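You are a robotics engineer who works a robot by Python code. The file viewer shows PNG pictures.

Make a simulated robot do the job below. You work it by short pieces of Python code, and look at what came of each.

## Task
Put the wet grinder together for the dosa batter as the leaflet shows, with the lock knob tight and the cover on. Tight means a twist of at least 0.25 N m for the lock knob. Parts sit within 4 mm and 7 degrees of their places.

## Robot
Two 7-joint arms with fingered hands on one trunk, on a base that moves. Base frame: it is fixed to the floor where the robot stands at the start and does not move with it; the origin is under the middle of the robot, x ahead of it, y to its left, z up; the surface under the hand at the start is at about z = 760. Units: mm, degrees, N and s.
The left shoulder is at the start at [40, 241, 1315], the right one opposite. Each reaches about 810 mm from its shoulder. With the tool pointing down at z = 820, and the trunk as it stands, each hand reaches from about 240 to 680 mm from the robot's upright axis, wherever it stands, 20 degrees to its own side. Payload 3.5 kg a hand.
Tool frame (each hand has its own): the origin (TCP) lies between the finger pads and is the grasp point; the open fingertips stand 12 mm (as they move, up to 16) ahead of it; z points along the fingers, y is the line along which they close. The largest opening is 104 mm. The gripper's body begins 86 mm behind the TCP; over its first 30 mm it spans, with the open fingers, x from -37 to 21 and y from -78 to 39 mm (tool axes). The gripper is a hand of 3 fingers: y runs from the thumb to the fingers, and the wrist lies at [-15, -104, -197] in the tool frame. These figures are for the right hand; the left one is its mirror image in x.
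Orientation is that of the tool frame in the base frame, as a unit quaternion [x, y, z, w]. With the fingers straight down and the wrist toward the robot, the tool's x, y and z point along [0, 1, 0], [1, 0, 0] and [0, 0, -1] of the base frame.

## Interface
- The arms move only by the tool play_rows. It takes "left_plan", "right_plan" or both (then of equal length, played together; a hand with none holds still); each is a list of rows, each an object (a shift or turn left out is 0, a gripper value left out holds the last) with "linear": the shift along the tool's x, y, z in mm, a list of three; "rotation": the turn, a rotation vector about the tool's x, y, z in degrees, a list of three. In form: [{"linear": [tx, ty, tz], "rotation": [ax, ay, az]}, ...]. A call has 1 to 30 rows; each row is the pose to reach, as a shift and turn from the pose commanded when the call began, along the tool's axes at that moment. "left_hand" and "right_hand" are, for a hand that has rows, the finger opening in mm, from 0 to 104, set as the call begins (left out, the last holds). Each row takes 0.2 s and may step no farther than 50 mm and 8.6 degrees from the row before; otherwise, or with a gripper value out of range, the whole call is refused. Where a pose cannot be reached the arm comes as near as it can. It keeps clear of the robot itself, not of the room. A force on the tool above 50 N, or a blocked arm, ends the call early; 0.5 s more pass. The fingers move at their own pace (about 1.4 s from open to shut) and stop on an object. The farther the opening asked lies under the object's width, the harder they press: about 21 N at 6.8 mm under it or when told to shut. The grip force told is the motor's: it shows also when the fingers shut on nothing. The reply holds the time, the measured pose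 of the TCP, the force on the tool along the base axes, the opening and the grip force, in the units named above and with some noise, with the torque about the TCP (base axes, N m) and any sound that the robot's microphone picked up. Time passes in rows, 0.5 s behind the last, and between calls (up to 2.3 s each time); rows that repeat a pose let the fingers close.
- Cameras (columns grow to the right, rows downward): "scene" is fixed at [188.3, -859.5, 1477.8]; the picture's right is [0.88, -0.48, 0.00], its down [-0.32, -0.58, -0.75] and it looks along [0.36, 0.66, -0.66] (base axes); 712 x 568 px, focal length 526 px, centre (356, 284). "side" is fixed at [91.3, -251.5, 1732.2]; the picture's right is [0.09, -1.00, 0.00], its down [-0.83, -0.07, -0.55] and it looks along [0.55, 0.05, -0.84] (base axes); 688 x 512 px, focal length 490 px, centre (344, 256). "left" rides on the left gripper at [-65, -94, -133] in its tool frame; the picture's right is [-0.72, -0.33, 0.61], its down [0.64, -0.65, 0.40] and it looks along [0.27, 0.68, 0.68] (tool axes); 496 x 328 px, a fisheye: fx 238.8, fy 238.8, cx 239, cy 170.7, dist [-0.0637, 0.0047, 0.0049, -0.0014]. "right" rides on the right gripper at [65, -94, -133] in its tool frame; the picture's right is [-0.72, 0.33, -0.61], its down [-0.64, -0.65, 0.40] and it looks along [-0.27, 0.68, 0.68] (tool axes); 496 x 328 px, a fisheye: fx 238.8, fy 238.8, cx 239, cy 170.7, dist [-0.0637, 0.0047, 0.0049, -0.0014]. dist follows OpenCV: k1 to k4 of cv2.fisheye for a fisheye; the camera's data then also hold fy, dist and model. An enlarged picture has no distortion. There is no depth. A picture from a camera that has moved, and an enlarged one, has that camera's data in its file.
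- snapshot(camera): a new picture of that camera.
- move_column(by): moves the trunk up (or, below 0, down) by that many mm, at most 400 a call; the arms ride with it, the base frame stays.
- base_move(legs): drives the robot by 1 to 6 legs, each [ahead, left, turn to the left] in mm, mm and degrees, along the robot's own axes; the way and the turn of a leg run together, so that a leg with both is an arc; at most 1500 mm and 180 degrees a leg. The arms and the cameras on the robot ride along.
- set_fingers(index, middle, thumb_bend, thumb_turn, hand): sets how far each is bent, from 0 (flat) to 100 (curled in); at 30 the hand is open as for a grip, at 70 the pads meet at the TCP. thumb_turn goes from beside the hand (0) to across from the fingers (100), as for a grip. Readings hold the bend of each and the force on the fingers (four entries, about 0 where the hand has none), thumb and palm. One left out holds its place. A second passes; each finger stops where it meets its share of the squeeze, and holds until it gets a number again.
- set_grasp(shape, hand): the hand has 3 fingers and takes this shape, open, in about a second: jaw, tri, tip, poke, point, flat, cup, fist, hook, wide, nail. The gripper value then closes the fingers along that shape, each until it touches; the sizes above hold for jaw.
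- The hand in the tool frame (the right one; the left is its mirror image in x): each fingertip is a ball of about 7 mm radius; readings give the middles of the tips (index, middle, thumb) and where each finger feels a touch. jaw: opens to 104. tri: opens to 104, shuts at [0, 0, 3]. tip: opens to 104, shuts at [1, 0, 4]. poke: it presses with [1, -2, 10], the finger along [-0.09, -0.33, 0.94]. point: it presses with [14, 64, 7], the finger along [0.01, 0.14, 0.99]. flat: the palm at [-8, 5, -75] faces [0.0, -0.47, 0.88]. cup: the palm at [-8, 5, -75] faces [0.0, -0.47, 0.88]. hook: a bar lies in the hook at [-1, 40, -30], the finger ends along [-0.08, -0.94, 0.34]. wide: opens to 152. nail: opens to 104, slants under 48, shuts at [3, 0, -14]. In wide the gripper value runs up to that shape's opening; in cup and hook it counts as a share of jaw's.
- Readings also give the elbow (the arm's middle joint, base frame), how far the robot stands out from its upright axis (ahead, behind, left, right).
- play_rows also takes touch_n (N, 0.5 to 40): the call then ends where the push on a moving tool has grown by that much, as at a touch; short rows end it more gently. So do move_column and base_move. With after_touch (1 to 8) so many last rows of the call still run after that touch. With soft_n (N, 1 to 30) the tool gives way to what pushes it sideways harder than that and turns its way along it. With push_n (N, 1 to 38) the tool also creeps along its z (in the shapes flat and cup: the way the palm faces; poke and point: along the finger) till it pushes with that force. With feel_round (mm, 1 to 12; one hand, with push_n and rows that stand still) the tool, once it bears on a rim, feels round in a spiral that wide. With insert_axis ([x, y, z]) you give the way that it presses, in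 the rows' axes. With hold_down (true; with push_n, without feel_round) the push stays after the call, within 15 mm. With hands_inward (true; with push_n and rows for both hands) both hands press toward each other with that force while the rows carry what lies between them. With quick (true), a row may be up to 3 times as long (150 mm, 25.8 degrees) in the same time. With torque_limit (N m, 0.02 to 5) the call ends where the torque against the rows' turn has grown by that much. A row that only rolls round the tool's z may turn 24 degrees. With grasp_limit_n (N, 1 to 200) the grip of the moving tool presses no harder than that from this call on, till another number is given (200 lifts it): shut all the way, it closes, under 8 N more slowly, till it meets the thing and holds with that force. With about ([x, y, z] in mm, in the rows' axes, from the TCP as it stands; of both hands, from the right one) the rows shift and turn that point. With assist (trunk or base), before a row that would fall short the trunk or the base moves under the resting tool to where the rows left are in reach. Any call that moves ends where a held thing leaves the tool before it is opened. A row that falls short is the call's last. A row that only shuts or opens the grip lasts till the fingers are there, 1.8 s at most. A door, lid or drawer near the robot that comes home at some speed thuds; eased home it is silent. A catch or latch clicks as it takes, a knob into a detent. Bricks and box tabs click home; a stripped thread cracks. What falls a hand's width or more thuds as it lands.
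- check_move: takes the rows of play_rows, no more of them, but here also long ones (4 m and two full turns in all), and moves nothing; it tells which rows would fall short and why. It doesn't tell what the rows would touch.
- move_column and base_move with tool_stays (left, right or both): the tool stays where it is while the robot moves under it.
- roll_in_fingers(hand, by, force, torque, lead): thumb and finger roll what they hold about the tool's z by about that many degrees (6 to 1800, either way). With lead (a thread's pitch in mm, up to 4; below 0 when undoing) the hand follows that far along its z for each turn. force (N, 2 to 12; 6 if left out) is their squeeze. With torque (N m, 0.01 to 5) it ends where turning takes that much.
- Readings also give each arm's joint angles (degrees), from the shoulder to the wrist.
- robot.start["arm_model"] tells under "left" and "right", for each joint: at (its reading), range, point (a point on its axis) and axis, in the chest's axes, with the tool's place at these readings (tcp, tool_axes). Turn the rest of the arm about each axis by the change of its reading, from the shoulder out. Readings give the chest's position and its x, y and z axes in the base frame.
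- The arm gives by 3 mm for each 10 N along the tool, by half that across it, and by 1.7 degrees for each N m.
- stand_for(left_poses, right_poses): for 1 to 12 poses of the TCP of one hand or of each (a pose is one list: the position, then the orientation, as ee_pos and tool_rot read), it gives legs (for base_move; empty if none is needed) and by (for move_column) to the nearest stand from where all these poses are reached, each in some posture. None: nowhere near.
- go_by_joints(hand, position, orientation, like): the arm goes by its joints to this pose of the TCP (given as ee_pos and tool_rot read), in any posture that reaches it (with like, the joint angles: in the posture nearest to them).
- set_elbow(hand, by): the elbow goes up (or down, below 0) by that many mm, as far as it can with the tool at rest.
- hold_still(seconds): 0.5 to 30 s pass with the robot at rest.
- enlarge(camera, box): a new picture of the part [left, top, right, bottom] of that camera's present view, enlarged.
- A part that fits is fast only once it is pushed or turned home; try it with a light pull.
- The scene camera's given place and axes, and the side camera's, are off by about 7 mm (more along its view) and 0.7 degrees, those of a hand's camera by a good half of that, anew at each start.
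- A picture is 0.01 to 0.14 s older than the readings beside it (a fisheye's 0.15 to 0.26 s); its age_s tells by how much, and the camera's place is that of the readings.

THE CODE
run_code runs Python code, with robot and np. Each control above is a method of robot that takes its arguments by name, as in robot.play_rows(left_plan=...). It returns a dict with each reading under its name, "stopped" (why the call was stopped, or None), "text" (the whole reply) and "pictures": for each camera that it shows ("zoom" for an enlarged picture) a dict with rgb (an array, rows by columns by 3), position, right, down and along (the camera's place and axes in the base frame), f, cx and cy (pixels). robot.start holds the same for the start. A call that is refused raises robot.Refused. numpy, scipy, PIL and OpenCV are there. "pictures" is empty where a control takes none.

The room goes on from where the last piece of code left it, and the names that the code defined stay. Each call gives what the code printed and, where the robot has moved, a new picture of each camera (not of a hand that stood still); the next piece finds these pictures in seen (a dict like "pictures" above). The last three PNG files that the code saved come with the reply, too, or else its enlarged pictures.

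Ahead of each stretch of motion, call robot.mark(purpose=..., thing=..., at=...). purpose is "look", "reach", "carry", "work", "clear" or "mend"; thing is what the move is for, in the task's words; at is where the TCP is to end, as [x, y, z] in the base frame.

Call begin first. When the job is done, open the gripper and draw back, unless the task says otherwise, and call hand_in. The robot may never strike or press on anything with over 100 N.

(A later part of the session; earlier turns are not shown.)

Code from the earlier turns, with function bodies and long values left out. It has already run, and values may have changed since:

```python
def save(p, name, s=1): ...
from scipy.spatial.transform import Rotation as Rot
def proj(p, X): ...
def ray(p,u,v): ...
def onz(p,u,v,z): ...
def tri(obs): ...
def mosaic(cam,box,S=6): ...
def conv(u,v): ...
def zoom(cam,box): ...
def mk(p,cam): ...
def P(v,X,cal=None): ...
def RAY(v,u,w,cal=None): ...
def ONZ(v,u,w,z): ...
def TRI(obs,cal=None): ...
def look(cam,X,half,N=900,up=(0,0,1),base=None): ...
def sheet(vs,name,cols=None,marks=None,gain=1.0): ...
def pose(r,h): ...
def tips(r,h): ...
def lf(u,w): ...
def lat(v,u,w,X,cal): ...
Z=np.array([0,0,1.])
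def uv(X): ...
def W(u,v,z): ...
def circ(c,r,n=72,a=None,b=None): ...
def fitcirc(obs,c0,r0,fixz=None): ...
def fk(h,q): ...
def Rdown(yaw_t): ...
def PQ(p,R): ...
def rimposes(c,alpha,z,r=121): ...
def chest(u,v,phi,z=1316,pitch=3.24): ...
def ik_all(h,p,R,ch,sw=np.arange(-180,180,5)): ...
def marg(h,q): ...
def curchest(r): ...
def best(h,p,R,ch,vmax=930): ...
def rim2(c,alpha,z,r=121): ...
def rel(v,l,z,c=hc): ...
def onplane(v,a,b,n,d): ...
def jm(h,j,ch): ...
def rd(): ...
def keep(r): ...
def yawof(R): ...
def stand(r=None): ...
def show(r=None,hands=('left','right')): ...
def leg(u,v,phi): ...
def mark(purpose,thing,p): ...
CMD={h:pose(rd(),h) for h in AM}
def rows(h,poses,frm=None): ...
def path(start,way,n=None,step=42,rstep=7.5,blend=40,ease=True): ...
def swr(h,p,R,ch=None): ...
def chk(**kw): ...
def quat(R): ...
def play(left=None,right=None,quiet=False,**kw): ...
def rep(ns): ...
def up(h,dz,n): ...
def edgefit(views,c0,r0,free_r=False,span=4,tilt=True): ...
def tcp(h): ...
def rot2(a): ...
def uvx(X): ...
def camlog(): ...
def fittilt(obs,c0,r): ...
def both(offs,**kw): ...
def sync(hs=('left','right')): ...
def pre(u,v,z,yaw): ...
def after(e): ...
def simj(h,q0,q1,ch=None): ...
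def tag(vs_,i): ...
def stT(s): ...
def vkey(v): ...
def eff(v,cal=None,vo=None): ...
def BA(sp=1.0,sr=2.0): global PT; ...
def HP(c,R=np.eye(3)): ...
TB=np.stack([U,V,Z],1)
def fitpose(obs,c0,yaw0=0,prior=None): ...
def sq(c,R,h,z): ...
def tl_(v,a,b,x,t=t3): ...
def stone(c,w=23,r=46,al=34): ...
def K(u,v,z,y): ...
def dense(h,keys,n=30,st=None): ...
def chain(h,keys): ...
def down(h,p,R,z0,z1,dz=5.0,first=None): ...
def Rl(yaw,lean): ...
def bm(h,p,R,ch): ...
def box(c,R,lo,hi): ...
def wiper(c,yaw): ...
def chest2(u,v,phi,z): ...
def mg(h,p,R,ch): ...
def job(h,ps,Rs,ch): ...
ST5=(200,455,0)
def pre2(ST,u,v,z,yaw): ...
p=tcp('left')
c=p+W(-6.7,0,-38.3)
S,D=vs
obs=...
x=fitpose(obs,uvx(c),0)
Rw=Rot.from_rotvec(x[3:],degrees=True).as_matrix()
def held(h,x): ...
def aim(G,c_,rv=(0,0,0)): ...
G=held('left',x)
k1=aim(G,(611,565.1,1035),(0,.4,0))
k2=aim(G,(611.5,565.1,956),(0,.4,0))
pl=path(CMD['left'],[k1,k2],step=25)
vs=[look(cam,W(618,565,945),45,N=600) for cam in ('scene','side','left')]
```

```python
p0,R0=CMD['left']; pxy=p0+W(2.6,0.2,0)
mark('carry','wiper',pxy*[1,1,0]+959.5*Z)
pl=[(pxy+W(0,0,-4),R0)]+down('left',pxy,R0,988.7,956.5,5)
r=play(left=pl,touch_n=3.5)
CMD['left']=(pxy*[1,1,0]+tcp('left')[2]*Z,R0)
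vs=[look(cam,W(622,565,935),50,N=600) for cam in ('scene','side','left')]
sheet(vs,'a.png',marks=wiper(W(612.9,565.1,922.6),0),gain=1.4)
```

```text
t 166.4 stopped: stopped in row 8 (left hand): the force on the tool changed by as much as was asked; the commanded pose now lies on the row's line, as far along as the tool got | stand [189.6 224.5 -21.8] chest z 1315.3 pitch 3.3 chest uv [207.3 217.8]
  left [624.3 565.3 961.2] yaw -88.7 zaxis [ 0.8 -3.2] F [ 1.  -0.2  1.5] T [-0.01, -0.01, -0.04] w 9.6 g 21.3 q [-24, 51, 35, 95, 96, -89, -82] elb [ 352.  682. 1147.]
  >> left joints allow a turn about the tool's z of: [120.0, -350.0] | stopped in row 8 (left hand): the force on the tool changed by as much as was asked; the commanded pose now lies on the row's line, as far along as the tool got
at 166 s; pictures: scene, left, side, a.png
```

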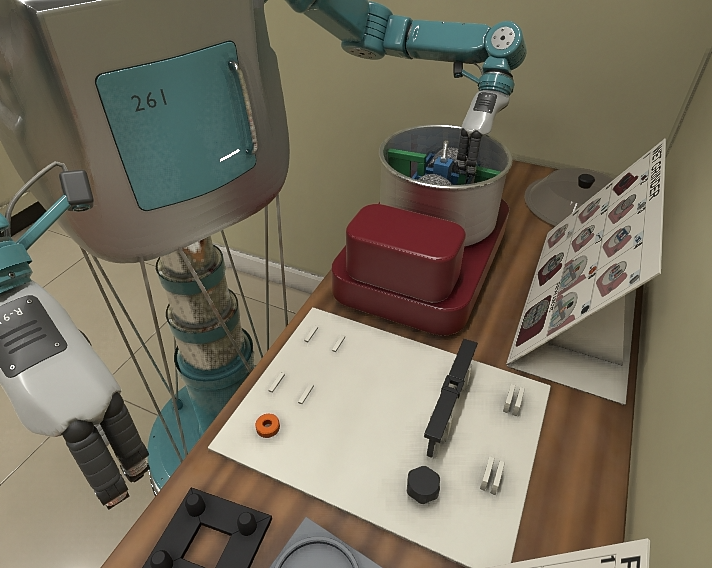

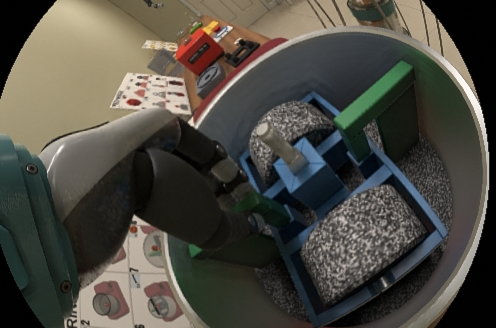

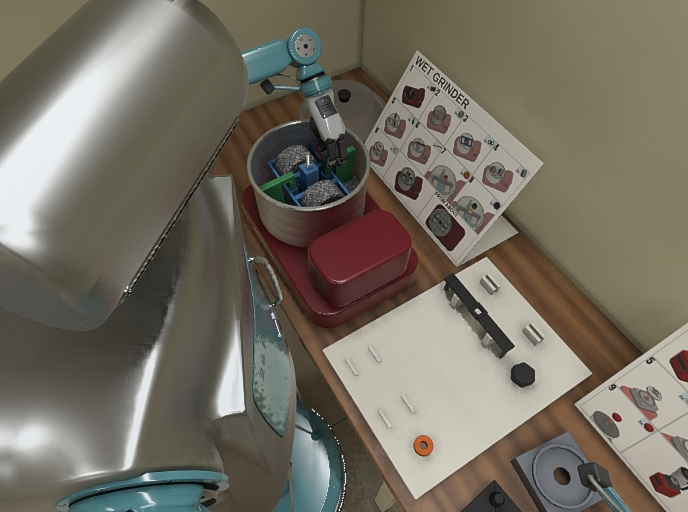

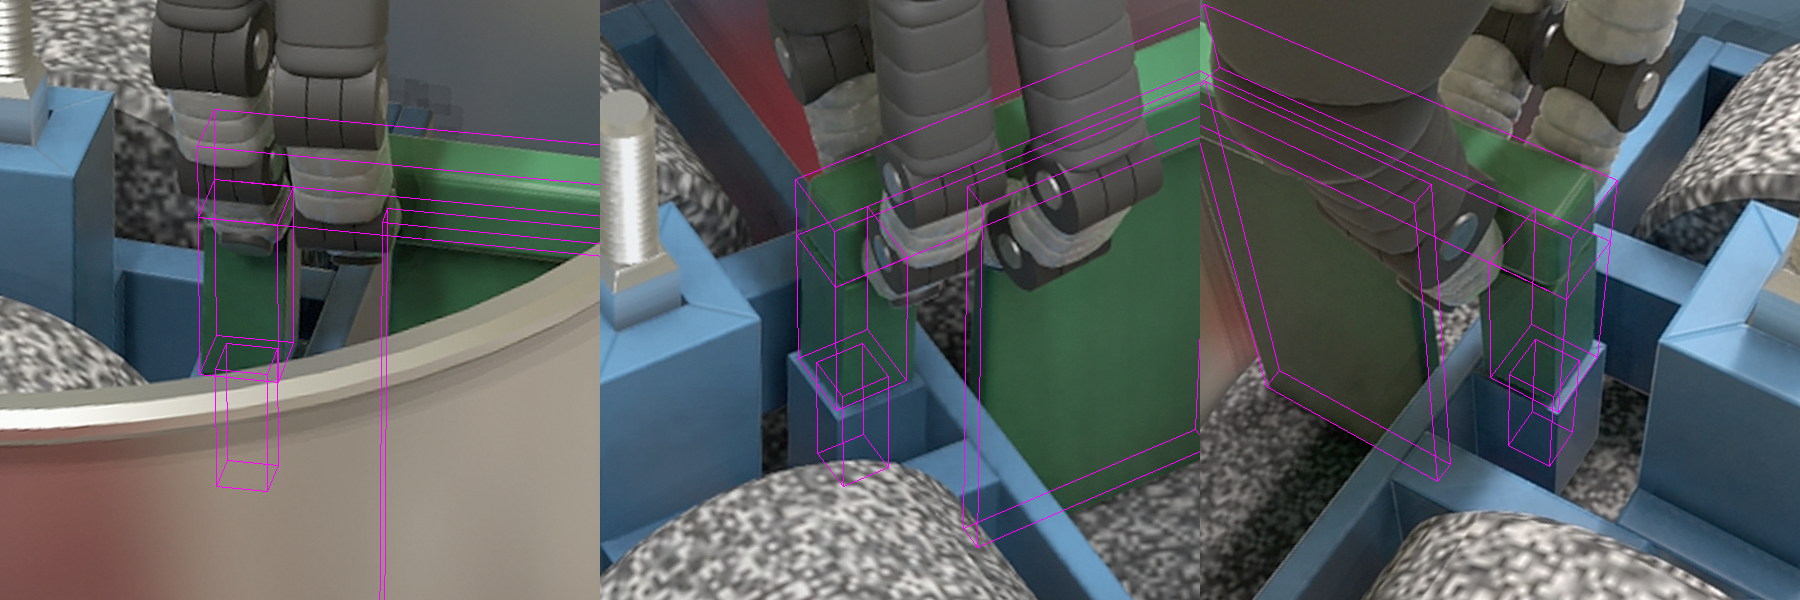

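```python
ch=curchest(rd())
ys=list(range(-180,180,15))
print('yaw',ys)
for nm,q in dict(bar=(731.8,154.1,829),barup=(700,200,1000),hov=(572,565,1075),hov2=(572,565,1030),pl=(572,565,970),knobpl=(572,565,1005),washer=(492,5.2,778),washerup=(492,30,900),knob=(739.1,9.7,785),knobup=(720,40,900)).items():
    print(nm.ljust(9),[mg('left',W(*q),Rdown(y),ch) for y in ys])
print('right from ST5')
ch5=chest2(200,455,0,1315)
for nm,q in dict(bar=(731.8,154.1,829),barup=(700,200,1000),hov=(572,565,1075),hov2=(572,565,1030),pl=(572,565,970),knobpl=(572,565,1005),washer=(492,5.2,778),washerup=(492,30,900),knob=(739.1,9.7,785),knobup=(720,40,900)).items():
    print(nm.ljust(9),[mg('right',W(*q),Rdown(y),ch5) for y in ys])
```

```text
yaw [-180, -165, -150, -135, -120, -105, -90, -75, -60, -45, -30, -15, 0, 15, 30, 45, 60, 75, 90, 105, 120, 135, 150, 165]
bar       [-1, -1, -1, -1, -1, 10, 26, 37, 45, 50, 51, 47, 43, 37, 31, 20, -3, -1, -1, -1, -1, -1, -1, -1]
barup     [18, 25, 34, 40, 47, 55, 49, 42, 36, 32, 29, 29, 32, 30, 23, 23, 16, 10, 3, -1, -1, 4, 11, 13]
hov       [-1, 4, 4, 11, 10, 18, 17, 22, 18, 12, 6, 0, -1, -1, -1, -1, -1, -1, -1, -1, -1, -1, -1, -1]
hov2      [5, 9, 15, 13, 18, 20, 19, 25, 20, 15, 9, 3, -1, -1, -1, -1, -1, -1, -1, -1, -1, -1, -1, 1]
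pl        [17, 21, 26, 24, 24, 23, 24, 28, 25, 20, 14, 9, 4, 1, -1, 0, 2, 5, 9, 0, -1, 6, 13, 14]
knobpl    [7, 11, 16, 16, 22, 21, 21, 26, 22, 16, 11, 5, 0, -1, -1, -1, -1, 2, -1, -1, -1, -1, 0, 3]
washer    [-1, -1, -1, 17, 24, 28, 29, 29, 28, 24, 20, 14, 8, 0, -1, -1, -1, -1, -1, -1, -1, -1, -1, -1]
washerup  [16, 23, 29, 34, 38, 40, 41, 40, 37, 33, 26, 19, 13, 9, 5, 2, -1, -1, -1, -1, -1, -1, 0, 8]
knob      [-1, -1, -1, -1, -1, -1, -1, -1, -1, -1, -1, -1, -1, -1, -1, -1, -1, -1, -1, -1, -1, -1, -1, -1]
knobup    [-1, -1, -1, -1, -1, 1, 22, 34, 39, 38, 35, 31, 25, 18, 8, -1, -1, -1, -1, -1, -1, -1, -1, -1]
right from ST5
bar       [-1, -1, -1, -1, -1, -4, 20, 33, 42, 46, 53, 54, 52, 48, 42, 33, 19, -7, -1, -1, -1, -1, -1, -1]
barup     [4, -1, -1, 0, 7, 13, 20, 21, 26, 28, 33, 32, 32, 35, 39, 45, 53, 52, 44, 37, 27, 17, 8, 3]
hov       [0, -1, -1, -1, -1, -1, -1, -1, -1, 1, 5, 10, 15, 21, 26, 30, 33, 34, 34, 31, 27, 22, 15, 8]
hov2      [-1, -1, -1, -1, -1, -1, -1, -1, -1, 0, 4, 10, 16, 21, 26, 30, 33, 34, 33, 31, 26, 21, 14, 7]
pl        [-1, -1, -1, -1, -1, -1, -1, -1, -1, 1, 6, 11, 16, 22, 27, 31, 33, 34, 32, 30, 25, 19, 12, 3]
knobpl    [-1, -1, -1, -1, -1, -1, -1, -1, -1, 1, 5, 10, 15, 22, 26, 30, 33, 34, 33, 30, 26, 20, 14, 5]
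washer    [2, 4, 7, 12, 20, 25, 31, 39, 40, 40, 41, 44, 48, 53, 47, 50, 46, 40, 34, 29, 26, 22, 14, 8]
washerup  [17, 10, 4, -1, 4, 9, 17, 17, 15, 14, 14, 17, 21, 26, 31, 37, 40, 45, 47, 42, 42, 36, 30, 23]
knob      [-1, -1, -1, -1, -1, -1, -1, 6, 19, 25, 27, 25, 18, 4, -1, -1, -1, -1, -1, -1, -1, -1, -1, -1]
knobup    [-1, -1, -1, -1, 13, 29, 34, 35, 42, 51, 56, 57, 58, 52, 43, 32, 17, -1, -1, -1, -1, -1, -1, -1]
at 166 s; pictures: none, as the robot has not moved
```

```python
p0,R0=CMD['left']
kL=pre2(ST5,770,800,1095,10); print(uv(kL[0]),yawof(kL[1]))
way=[(p0+W(1,0,55),R0),(W(640,545,1075),Rdown(-82)),(W(730,440,1100),Rdown(-48)),kL]
pl=[(p0,R0),(p0,R0),(p0+3*Z,R0)]+path((p0+3*Z,R0),way,blend=50)
print(len(pl),[mg('left',a,b,ch) for a,b in pl]); chk(left=pl)
```

```text
[ 847.   333.1 1095. ] -11.799999999999997
17 [33, 33, 33, 32, 29, 28, 31, 34, 32, 31, 31, 32, 34, 38, 43, 47, 49]
every row is in reach
at 166 s; pictures: scene, side
```

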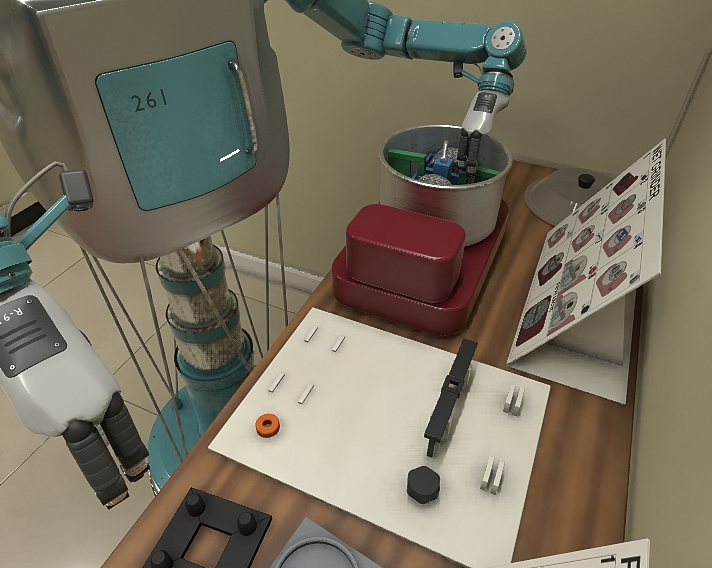

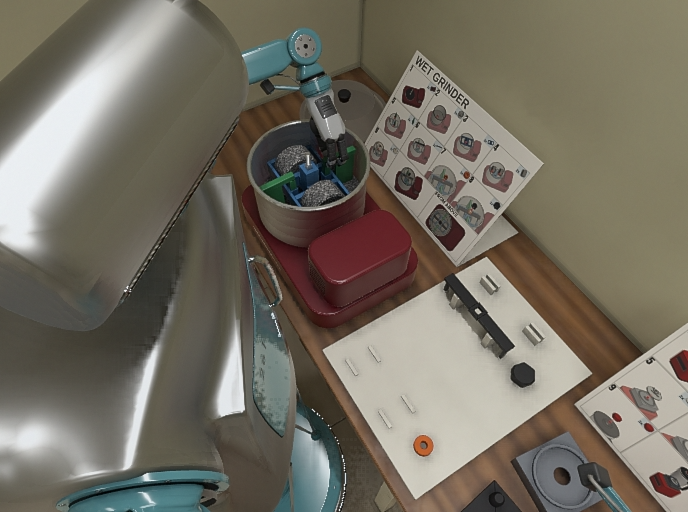

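```python
mark('clear','wiper',kL[0])
r=play(left=[(p0,R0)],left_hand=28,quiet=True)
print(r['left_gripper_width'],[l for l in r['text'].split('\n') if 'left_finger f' in l])
pl=[(p0+8*Z,R0)]+path((p0+8*Z,R0),way,blend=50)
r=play(left=pl)
vs=[look(cam,W(572,565,945),130,N=900) for cam in ('scene','side')]
sheet(vs,'a.png',marks=wiper(W(612.9,565.1,922.6),0)+wiper(W(530.3,565.1,922.6),180),gain=1.3)
```

```text
27.0 ['left_finger forces: [0.0, 0.0, 0.0, 0.0, 0.0, 0.1]']
t 171.3 stopped: None | stand [189.6 224.5 -21.8] chest z 1315.8 pitch 3.2 chest uv [208.5 218.1]
  left [ 850.3  334.8 1094.1] yaw -12.0 zaxis [-0.3  0.1] F [ 0.4 -0.1  0.2] T [0.04, -0.0, -0.02] w 27.1 g 0.1 q [52, 44, -31, 93, 39, -86, 33] elb [ 565.  549. 1184.]
  >> left joints allow a turn about the tool's z of: [90.0, -110.0]
at 171 s; pictures: scene, left, side, a.png
```

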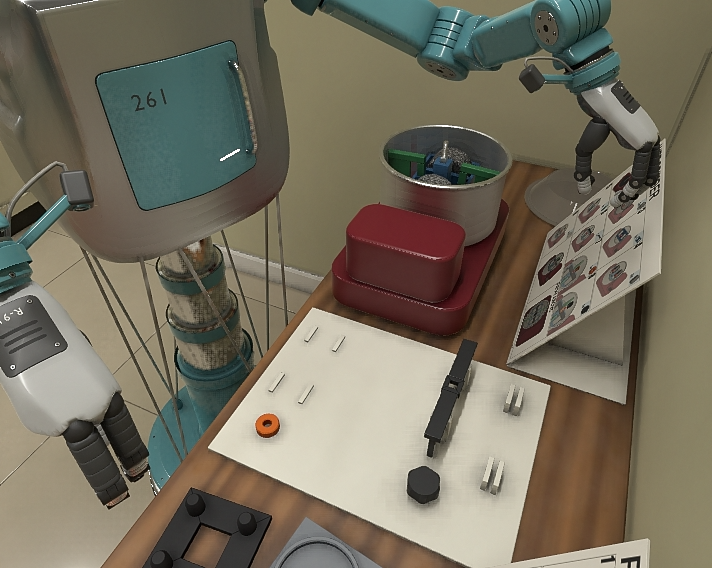

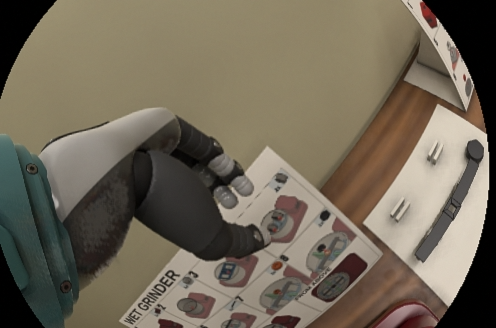

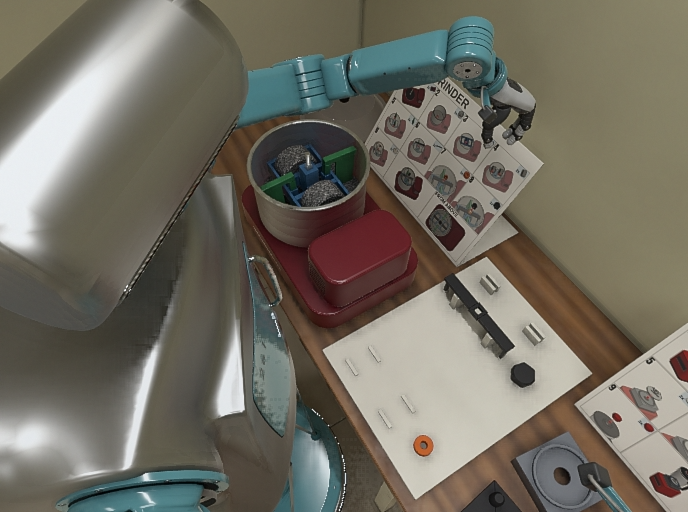

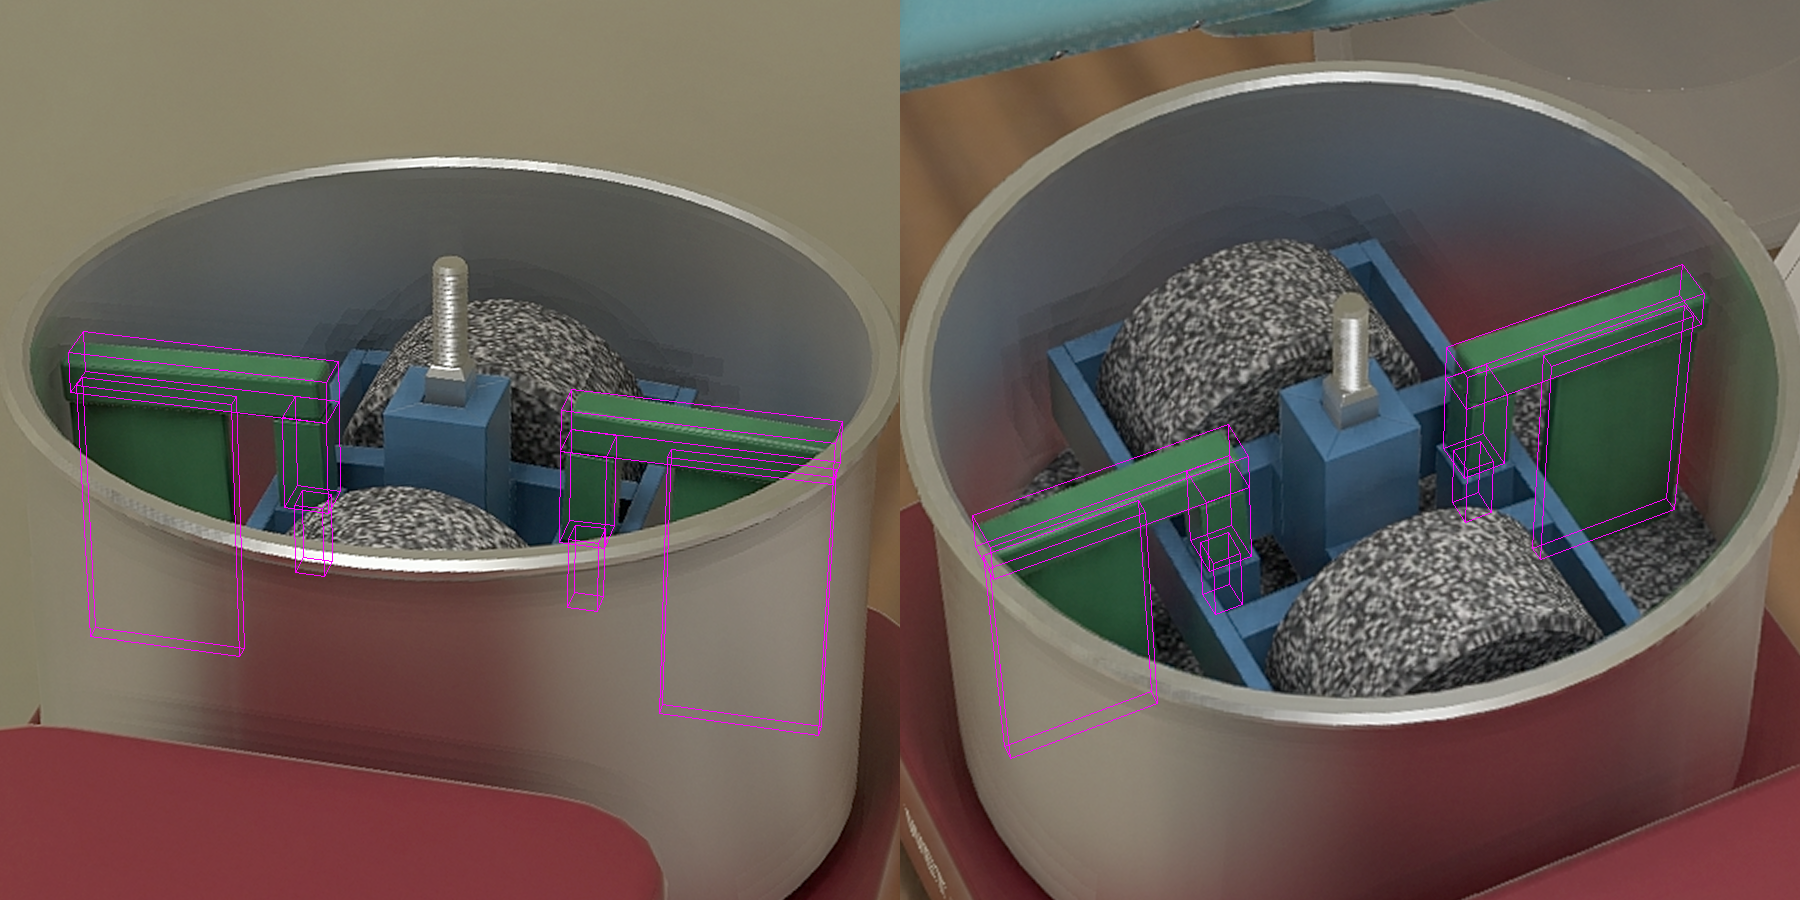

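```python
vs=[look(cam,W(731.8,154.1,815),115,N=900) for cam in ('scene','side')]
vb=vs
sheet(vs,'a.png',gain=1.7)
vl=[look('side',W(865,490,893),230,N=1500)]
sheet(vl,'b.png',gain=1.1)
```

```text
at 171 s; pictures: a.png, b.png
```

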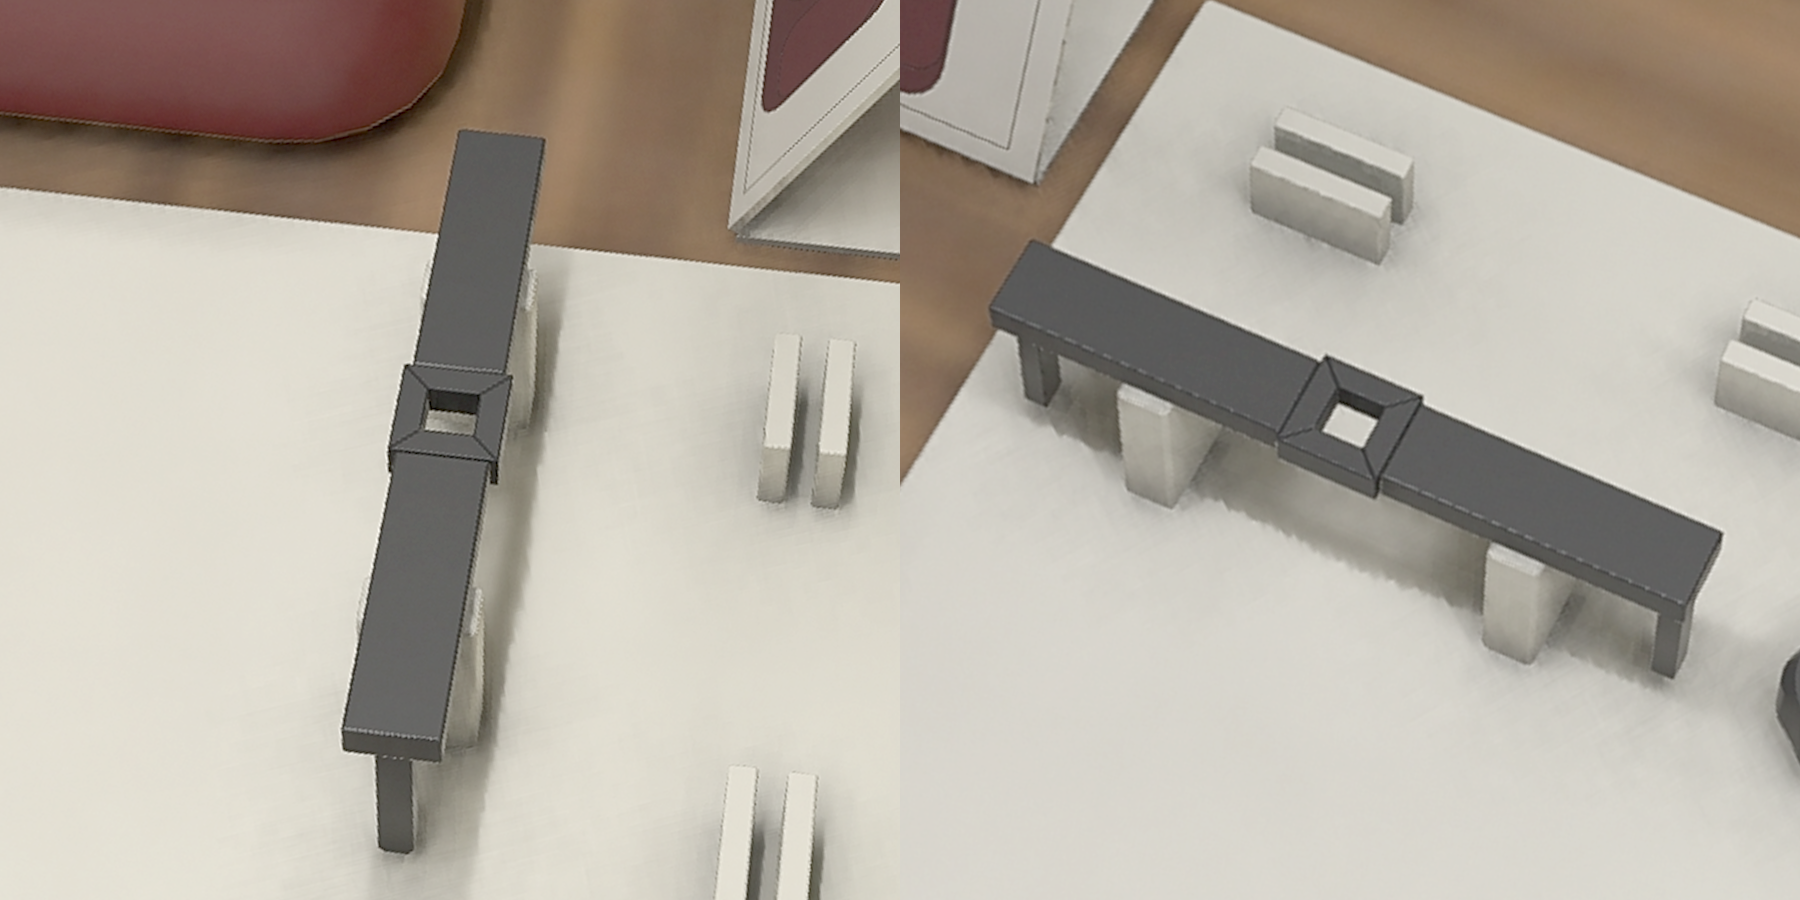

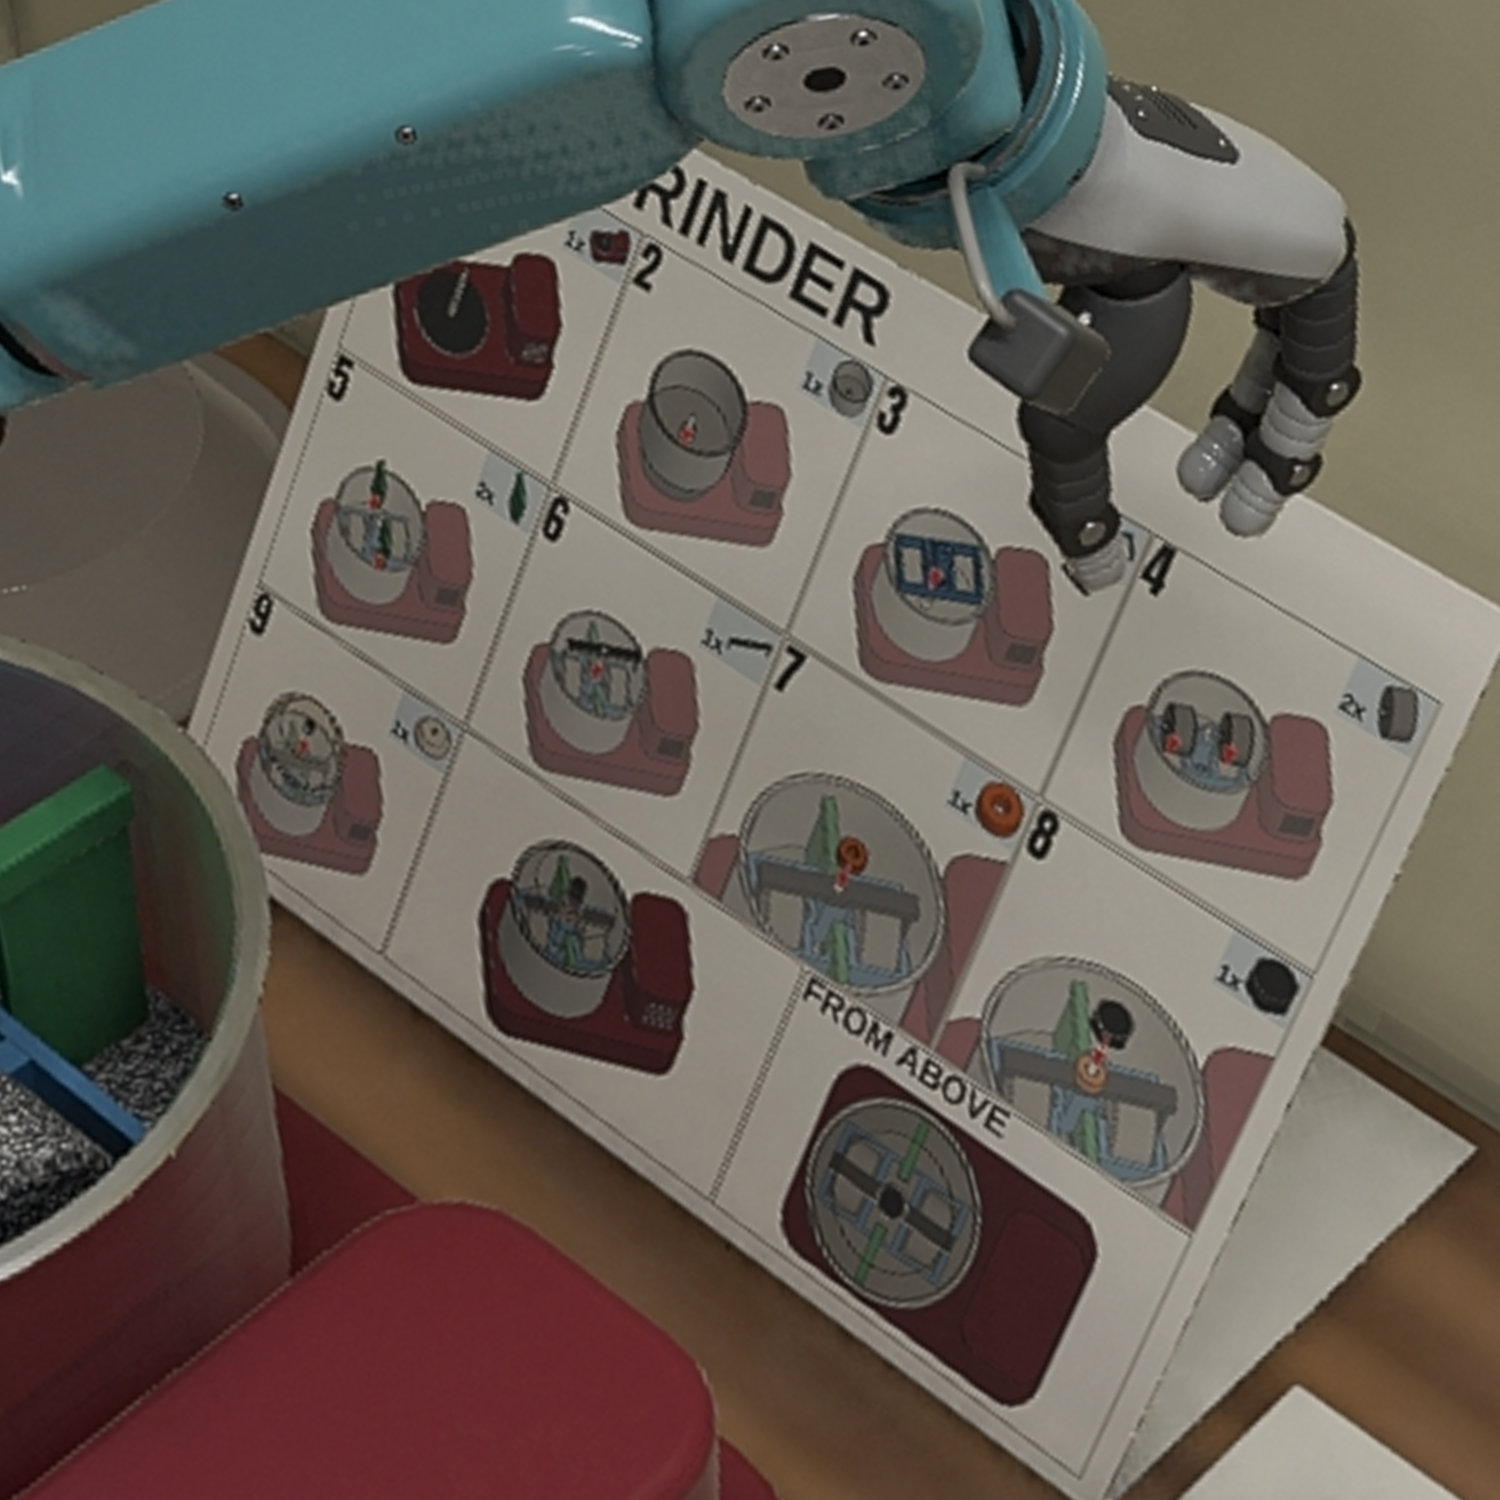

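```python
S,D=vb
for nm,(a,b) in dict(pp=((512,376),(426,356)),pm=((497,464),(522,397)),mm=((388,455),(477,482)),mp=((406,366),(379,441)),mmb=((390,473),(476,497)),leg_mm=((379,850),(773,679)),leg_pm=((412,853),(787,652)),end_mm=((342,730),(783,607)),end_pm=((443,739),(822,535)),end_mmb=((343,750),(780,621)),end_mp=((459,130),(90,307)),end_pp=((545,138),(130,240)),hole_mm=((425,431),(464,448)),hole_pp=((480,393),(441,388))).items():
    X,e=TRI([(S,*a),(D,*b)]); print(nm,uv(X),e.round(1))
for q in [(751,668),(145,406),(125,398),(160,378)]: print(uv(ONZ(D,*q,783)))
```

```text
pp [745.7 167.8 830.7] [0. 0.]
pm [745.9 140.5 829.6] [0.5 0.5]
mm [718.6 139.8 829.4] [0.6 0.6]
mp [718.5 167.5 830.2] [0.1 0.1]
mmb [718.8 140.2 821.4] [0.4 0.4]
leg_mm [728.   58.8 774.9] [0.5 0.5]
leg_pm [736.3  58.6 775.7] [0.5 0.5]
end_mm [720.4  56.9 829.9] [0.3 0.3]
end_pm [743.7  57.  829.9] [0.5 0.5]
end_mmb [720.5  57.  821.6] [0.5 0.5]
end_mp [720.5 251.4 830.6] [0.2 0.2]
end_pp [743.7 252.5 829.5] [0. 0.]
hole_mm [726.3 147.5 829.9] [0.1 0.1]
hole_pp [738.5 160.  831.8] [0.2 0.2]
[724.8  64.4 783. ]
[724.4 241.  783. ]
[724.2 247.  783. ]
[733.8 241.6 783. ]
at 171 s; pictures: none, as the robot has not moved
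```

```python
mark('reach','bar',W(732.5,156,830))
show(keep(robot.base_move(legs=[leg(*ST5)])))
sync()
print({h:(uv(CMD[h][0]),round(yawof(CMD[h][1]),1)) for h in CMD})
def bar(c,rv=(0,0,0)):
    """c: centre of the top face (base frame)"""
    R=TB@Rot.from_rotvec(rv,degrees=True).as_matrix()
    return box(c,R,(-13.7,-13.7,-8.5),(13.7,13.7,0))+box(c,R,(-11.65,-97.4,-8.5),(11.65,97.4,0))+box(c,R,(-4.2,-95.4,-54.8),(4.2,-89.4,-8.5))+box(c,R,(-4.2,89.4,-54.8),(4.2,95.4,-8.5))+box(c,R,(-6.3,-6.3,0),(6.3,6.3,0))[:1]
```

```text
t 173.6 stopped: None | stand [199.2 461.   -0.3] chest z 1316.5 pitch 3.2 chest uv [221.5 459.4]
  left [ 775.8  805.3 1093.7] yaw 9.7 zaxis [-0.3  0.2] F [-0.2  0.2  0. ] T [0.0, 0.0, -0.01] w 27.1 g 0.2 q [52, 44, -31, 93, 39, -85, 33] elb [ 432.  902. 1185.]
  right [ 717.1  162.8 1120. ] yaw -0.1 zaxis [ 0.2 -0.2] F [ 0.1 -0.8  0.4] T [0.02, -0.01, 0.0] w 24.8 g 0.1 q [48, 47, -29, 111, 44, -92, 34] elb [ 412.   13. 1180.]
{'left': (array([ 773.6,  804. , 1092.3]), 9.7), 'right': (array([ 716.5,  163.8, 1119.5]), -0.0)}
at 174 s; pictures: scene, right, left, side
```

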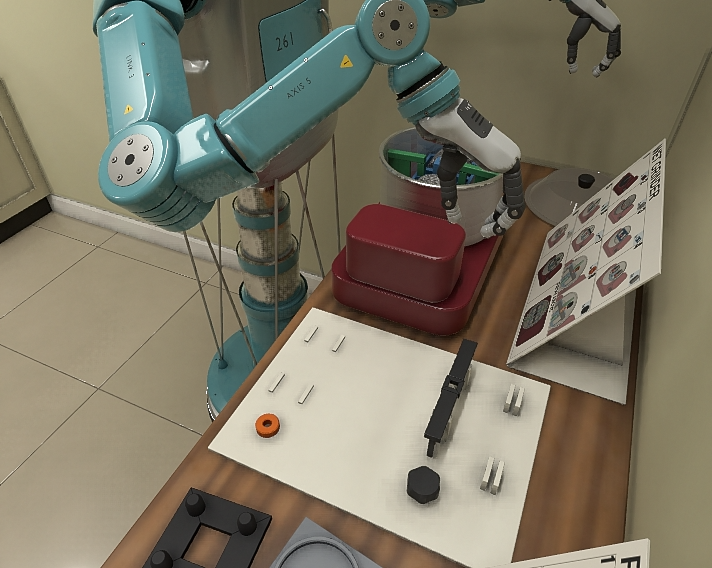

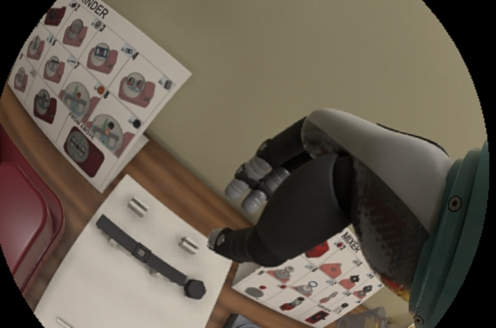

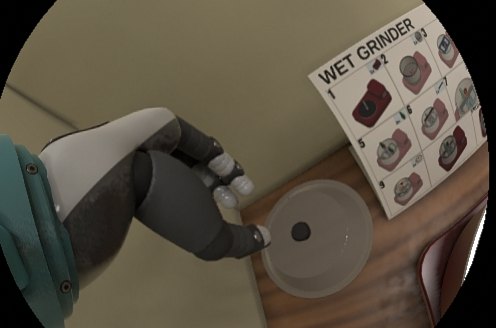

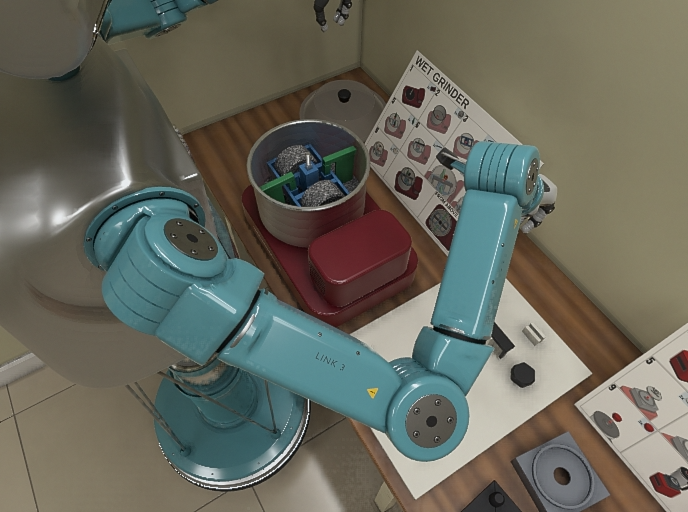

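```python
R=Rdown(0)
pl=path(CMD['right'],[(W(731.5,156,960),R),(W(731.5,156,853),R)])
r=play(right=pl,right_hand=44)
vs=[look(cam,W(732,154,840),50,N=600) for cam in ('scene','side','right')]
sheet(vs,'a.png',marks=bar(W(732.1,154,830.1))+[t for t in tips(rd(),'right')],gain=1.4)
print(uv(tips(rd(),'right')))
ps=np.array([pose(robot.snapshot(camera='right'),'right')[0] for i in range(5)]) if 'right_ee_pos' in robot.snapshot(camera='right') else None
print(None if ps is None else uv(ps.mean(0)))
```

```text
t 175.7 stopped: None | stand [199.1 461.2  -0.3] chest z 1314.7 pitch 3.2 chest uv [221.2 460.5]
  right [733.  156.5 852.3] yaw 0.0 zaxis [-0.1 -0.1] F [-0.1  0.5  0. ] T [-0.0, 0.03, -0.02] w 41.5 g 0.1 q [28, 36, -36, 82, 26, -52, 29] elb [ 366.   55. 1094.]
  >> right joints allow a turn about the tool's z of: [110.0, -80.0]
[[761.9 163.2 848.5]
 [761.9 145.5 848.6]
 [703.1 156.6 849.9]]
None
at 176 s; pictures: scene, right, side, a.png
```

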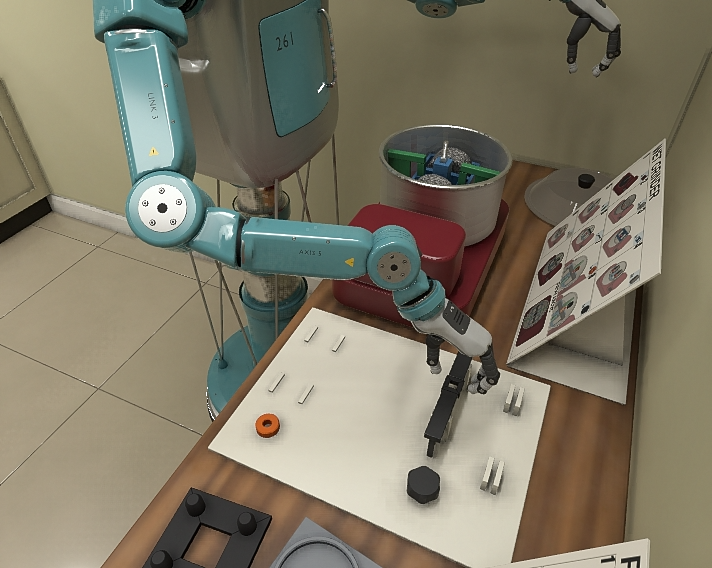

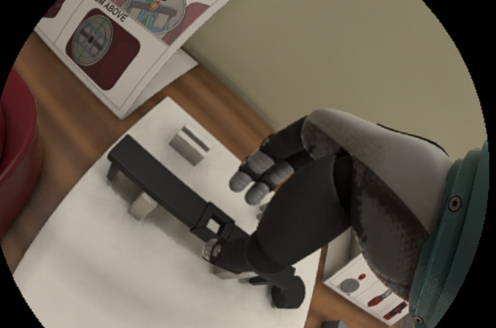

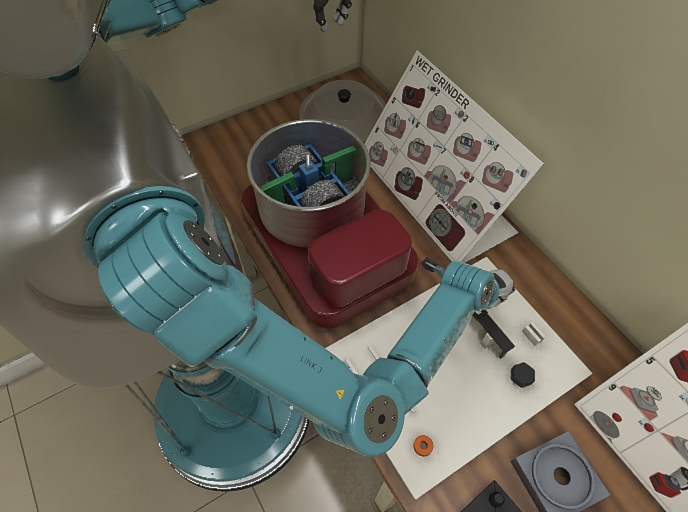

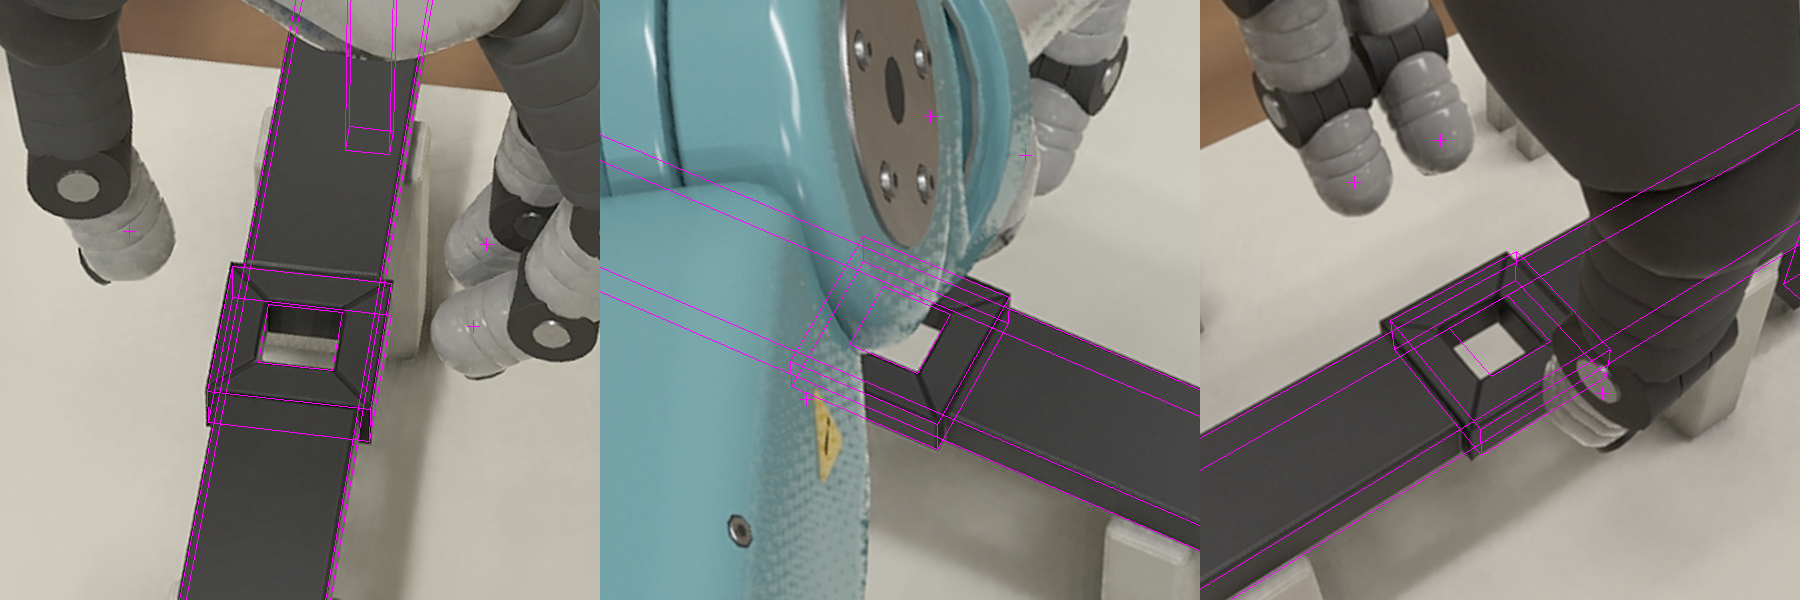

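```python
r=play(right=[(W(731.3,156,z),R) for z in (842,833.5,830.5)])
r=play(right=[CMD['right']],right_hand=0,grasp_limit_n=200)
print(uv(tips(rd(),'right')), [l for l in r['text'].split('\n') if 'right_f' in l or 'touch' in l])
vs=[look(cam,W(732,154,825),50,N=600) for cam in ('scene','side','right')]
sheet(vs,'a.png',marks=bar(W(732.1,154,830.1)),gain=1.4)
```

```text
t 176.5 stopped: None | stand [199.1 461.2  -0.3] chest z 1314.7 pitch 3.2 chest uv [221.3 460.4]
  right [732.3 157.  828.8] yaw 0.0 zaxis [-0.1 -0.1] F [-0.1 -0.3 -0.6] T [0.0, -0.01, -0.01] w 41.5 g 0.1 q [28, 34, -37, 77, 25, -48, 28] elb [ 369.   62. 1088.]
  >> right joints allow a turn about the tool's z of: [100.0, -70.0]
t 177.8 stopped: None | stand [199.1 461.2  -0.3] chest z 1314.7 pitch 3.2 chest uv [221.3 460.4]
  right [732.2 156.7 828.9] yaw 0.0 zaxis [-0.1 -0.1] F [0.5 0.7 0.7] T [-0.03, -0.01, -0.03] w 22.4 g 21.0 q [28, 34, -37, 77, 25, -48, 28] elb [ 369.   62. 1088.]
  >> right joints allow a turn about the tool's z of: [100.0, -70.0]
[[750.4 162.6 824.4]
 [751.  146.1 824.4]
 [713.  157.1 825.9]] ['right_finger forces: [10.3, 4.3, 0.0, 0.0, 14.6, 0.0]', 'right_fingertips: [[5.9, 18.2, 4.4], [-10.6, 18.8, 4.5], [0.4, -19.2, 3.0]]', 'right_touch: [[5.9, 13.2, 3.9], [-10.7, 12.7, 4.4], [0.2, -14.7, 3.1]]']
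at 178 s; pictures: scene, right, side, a.png
```

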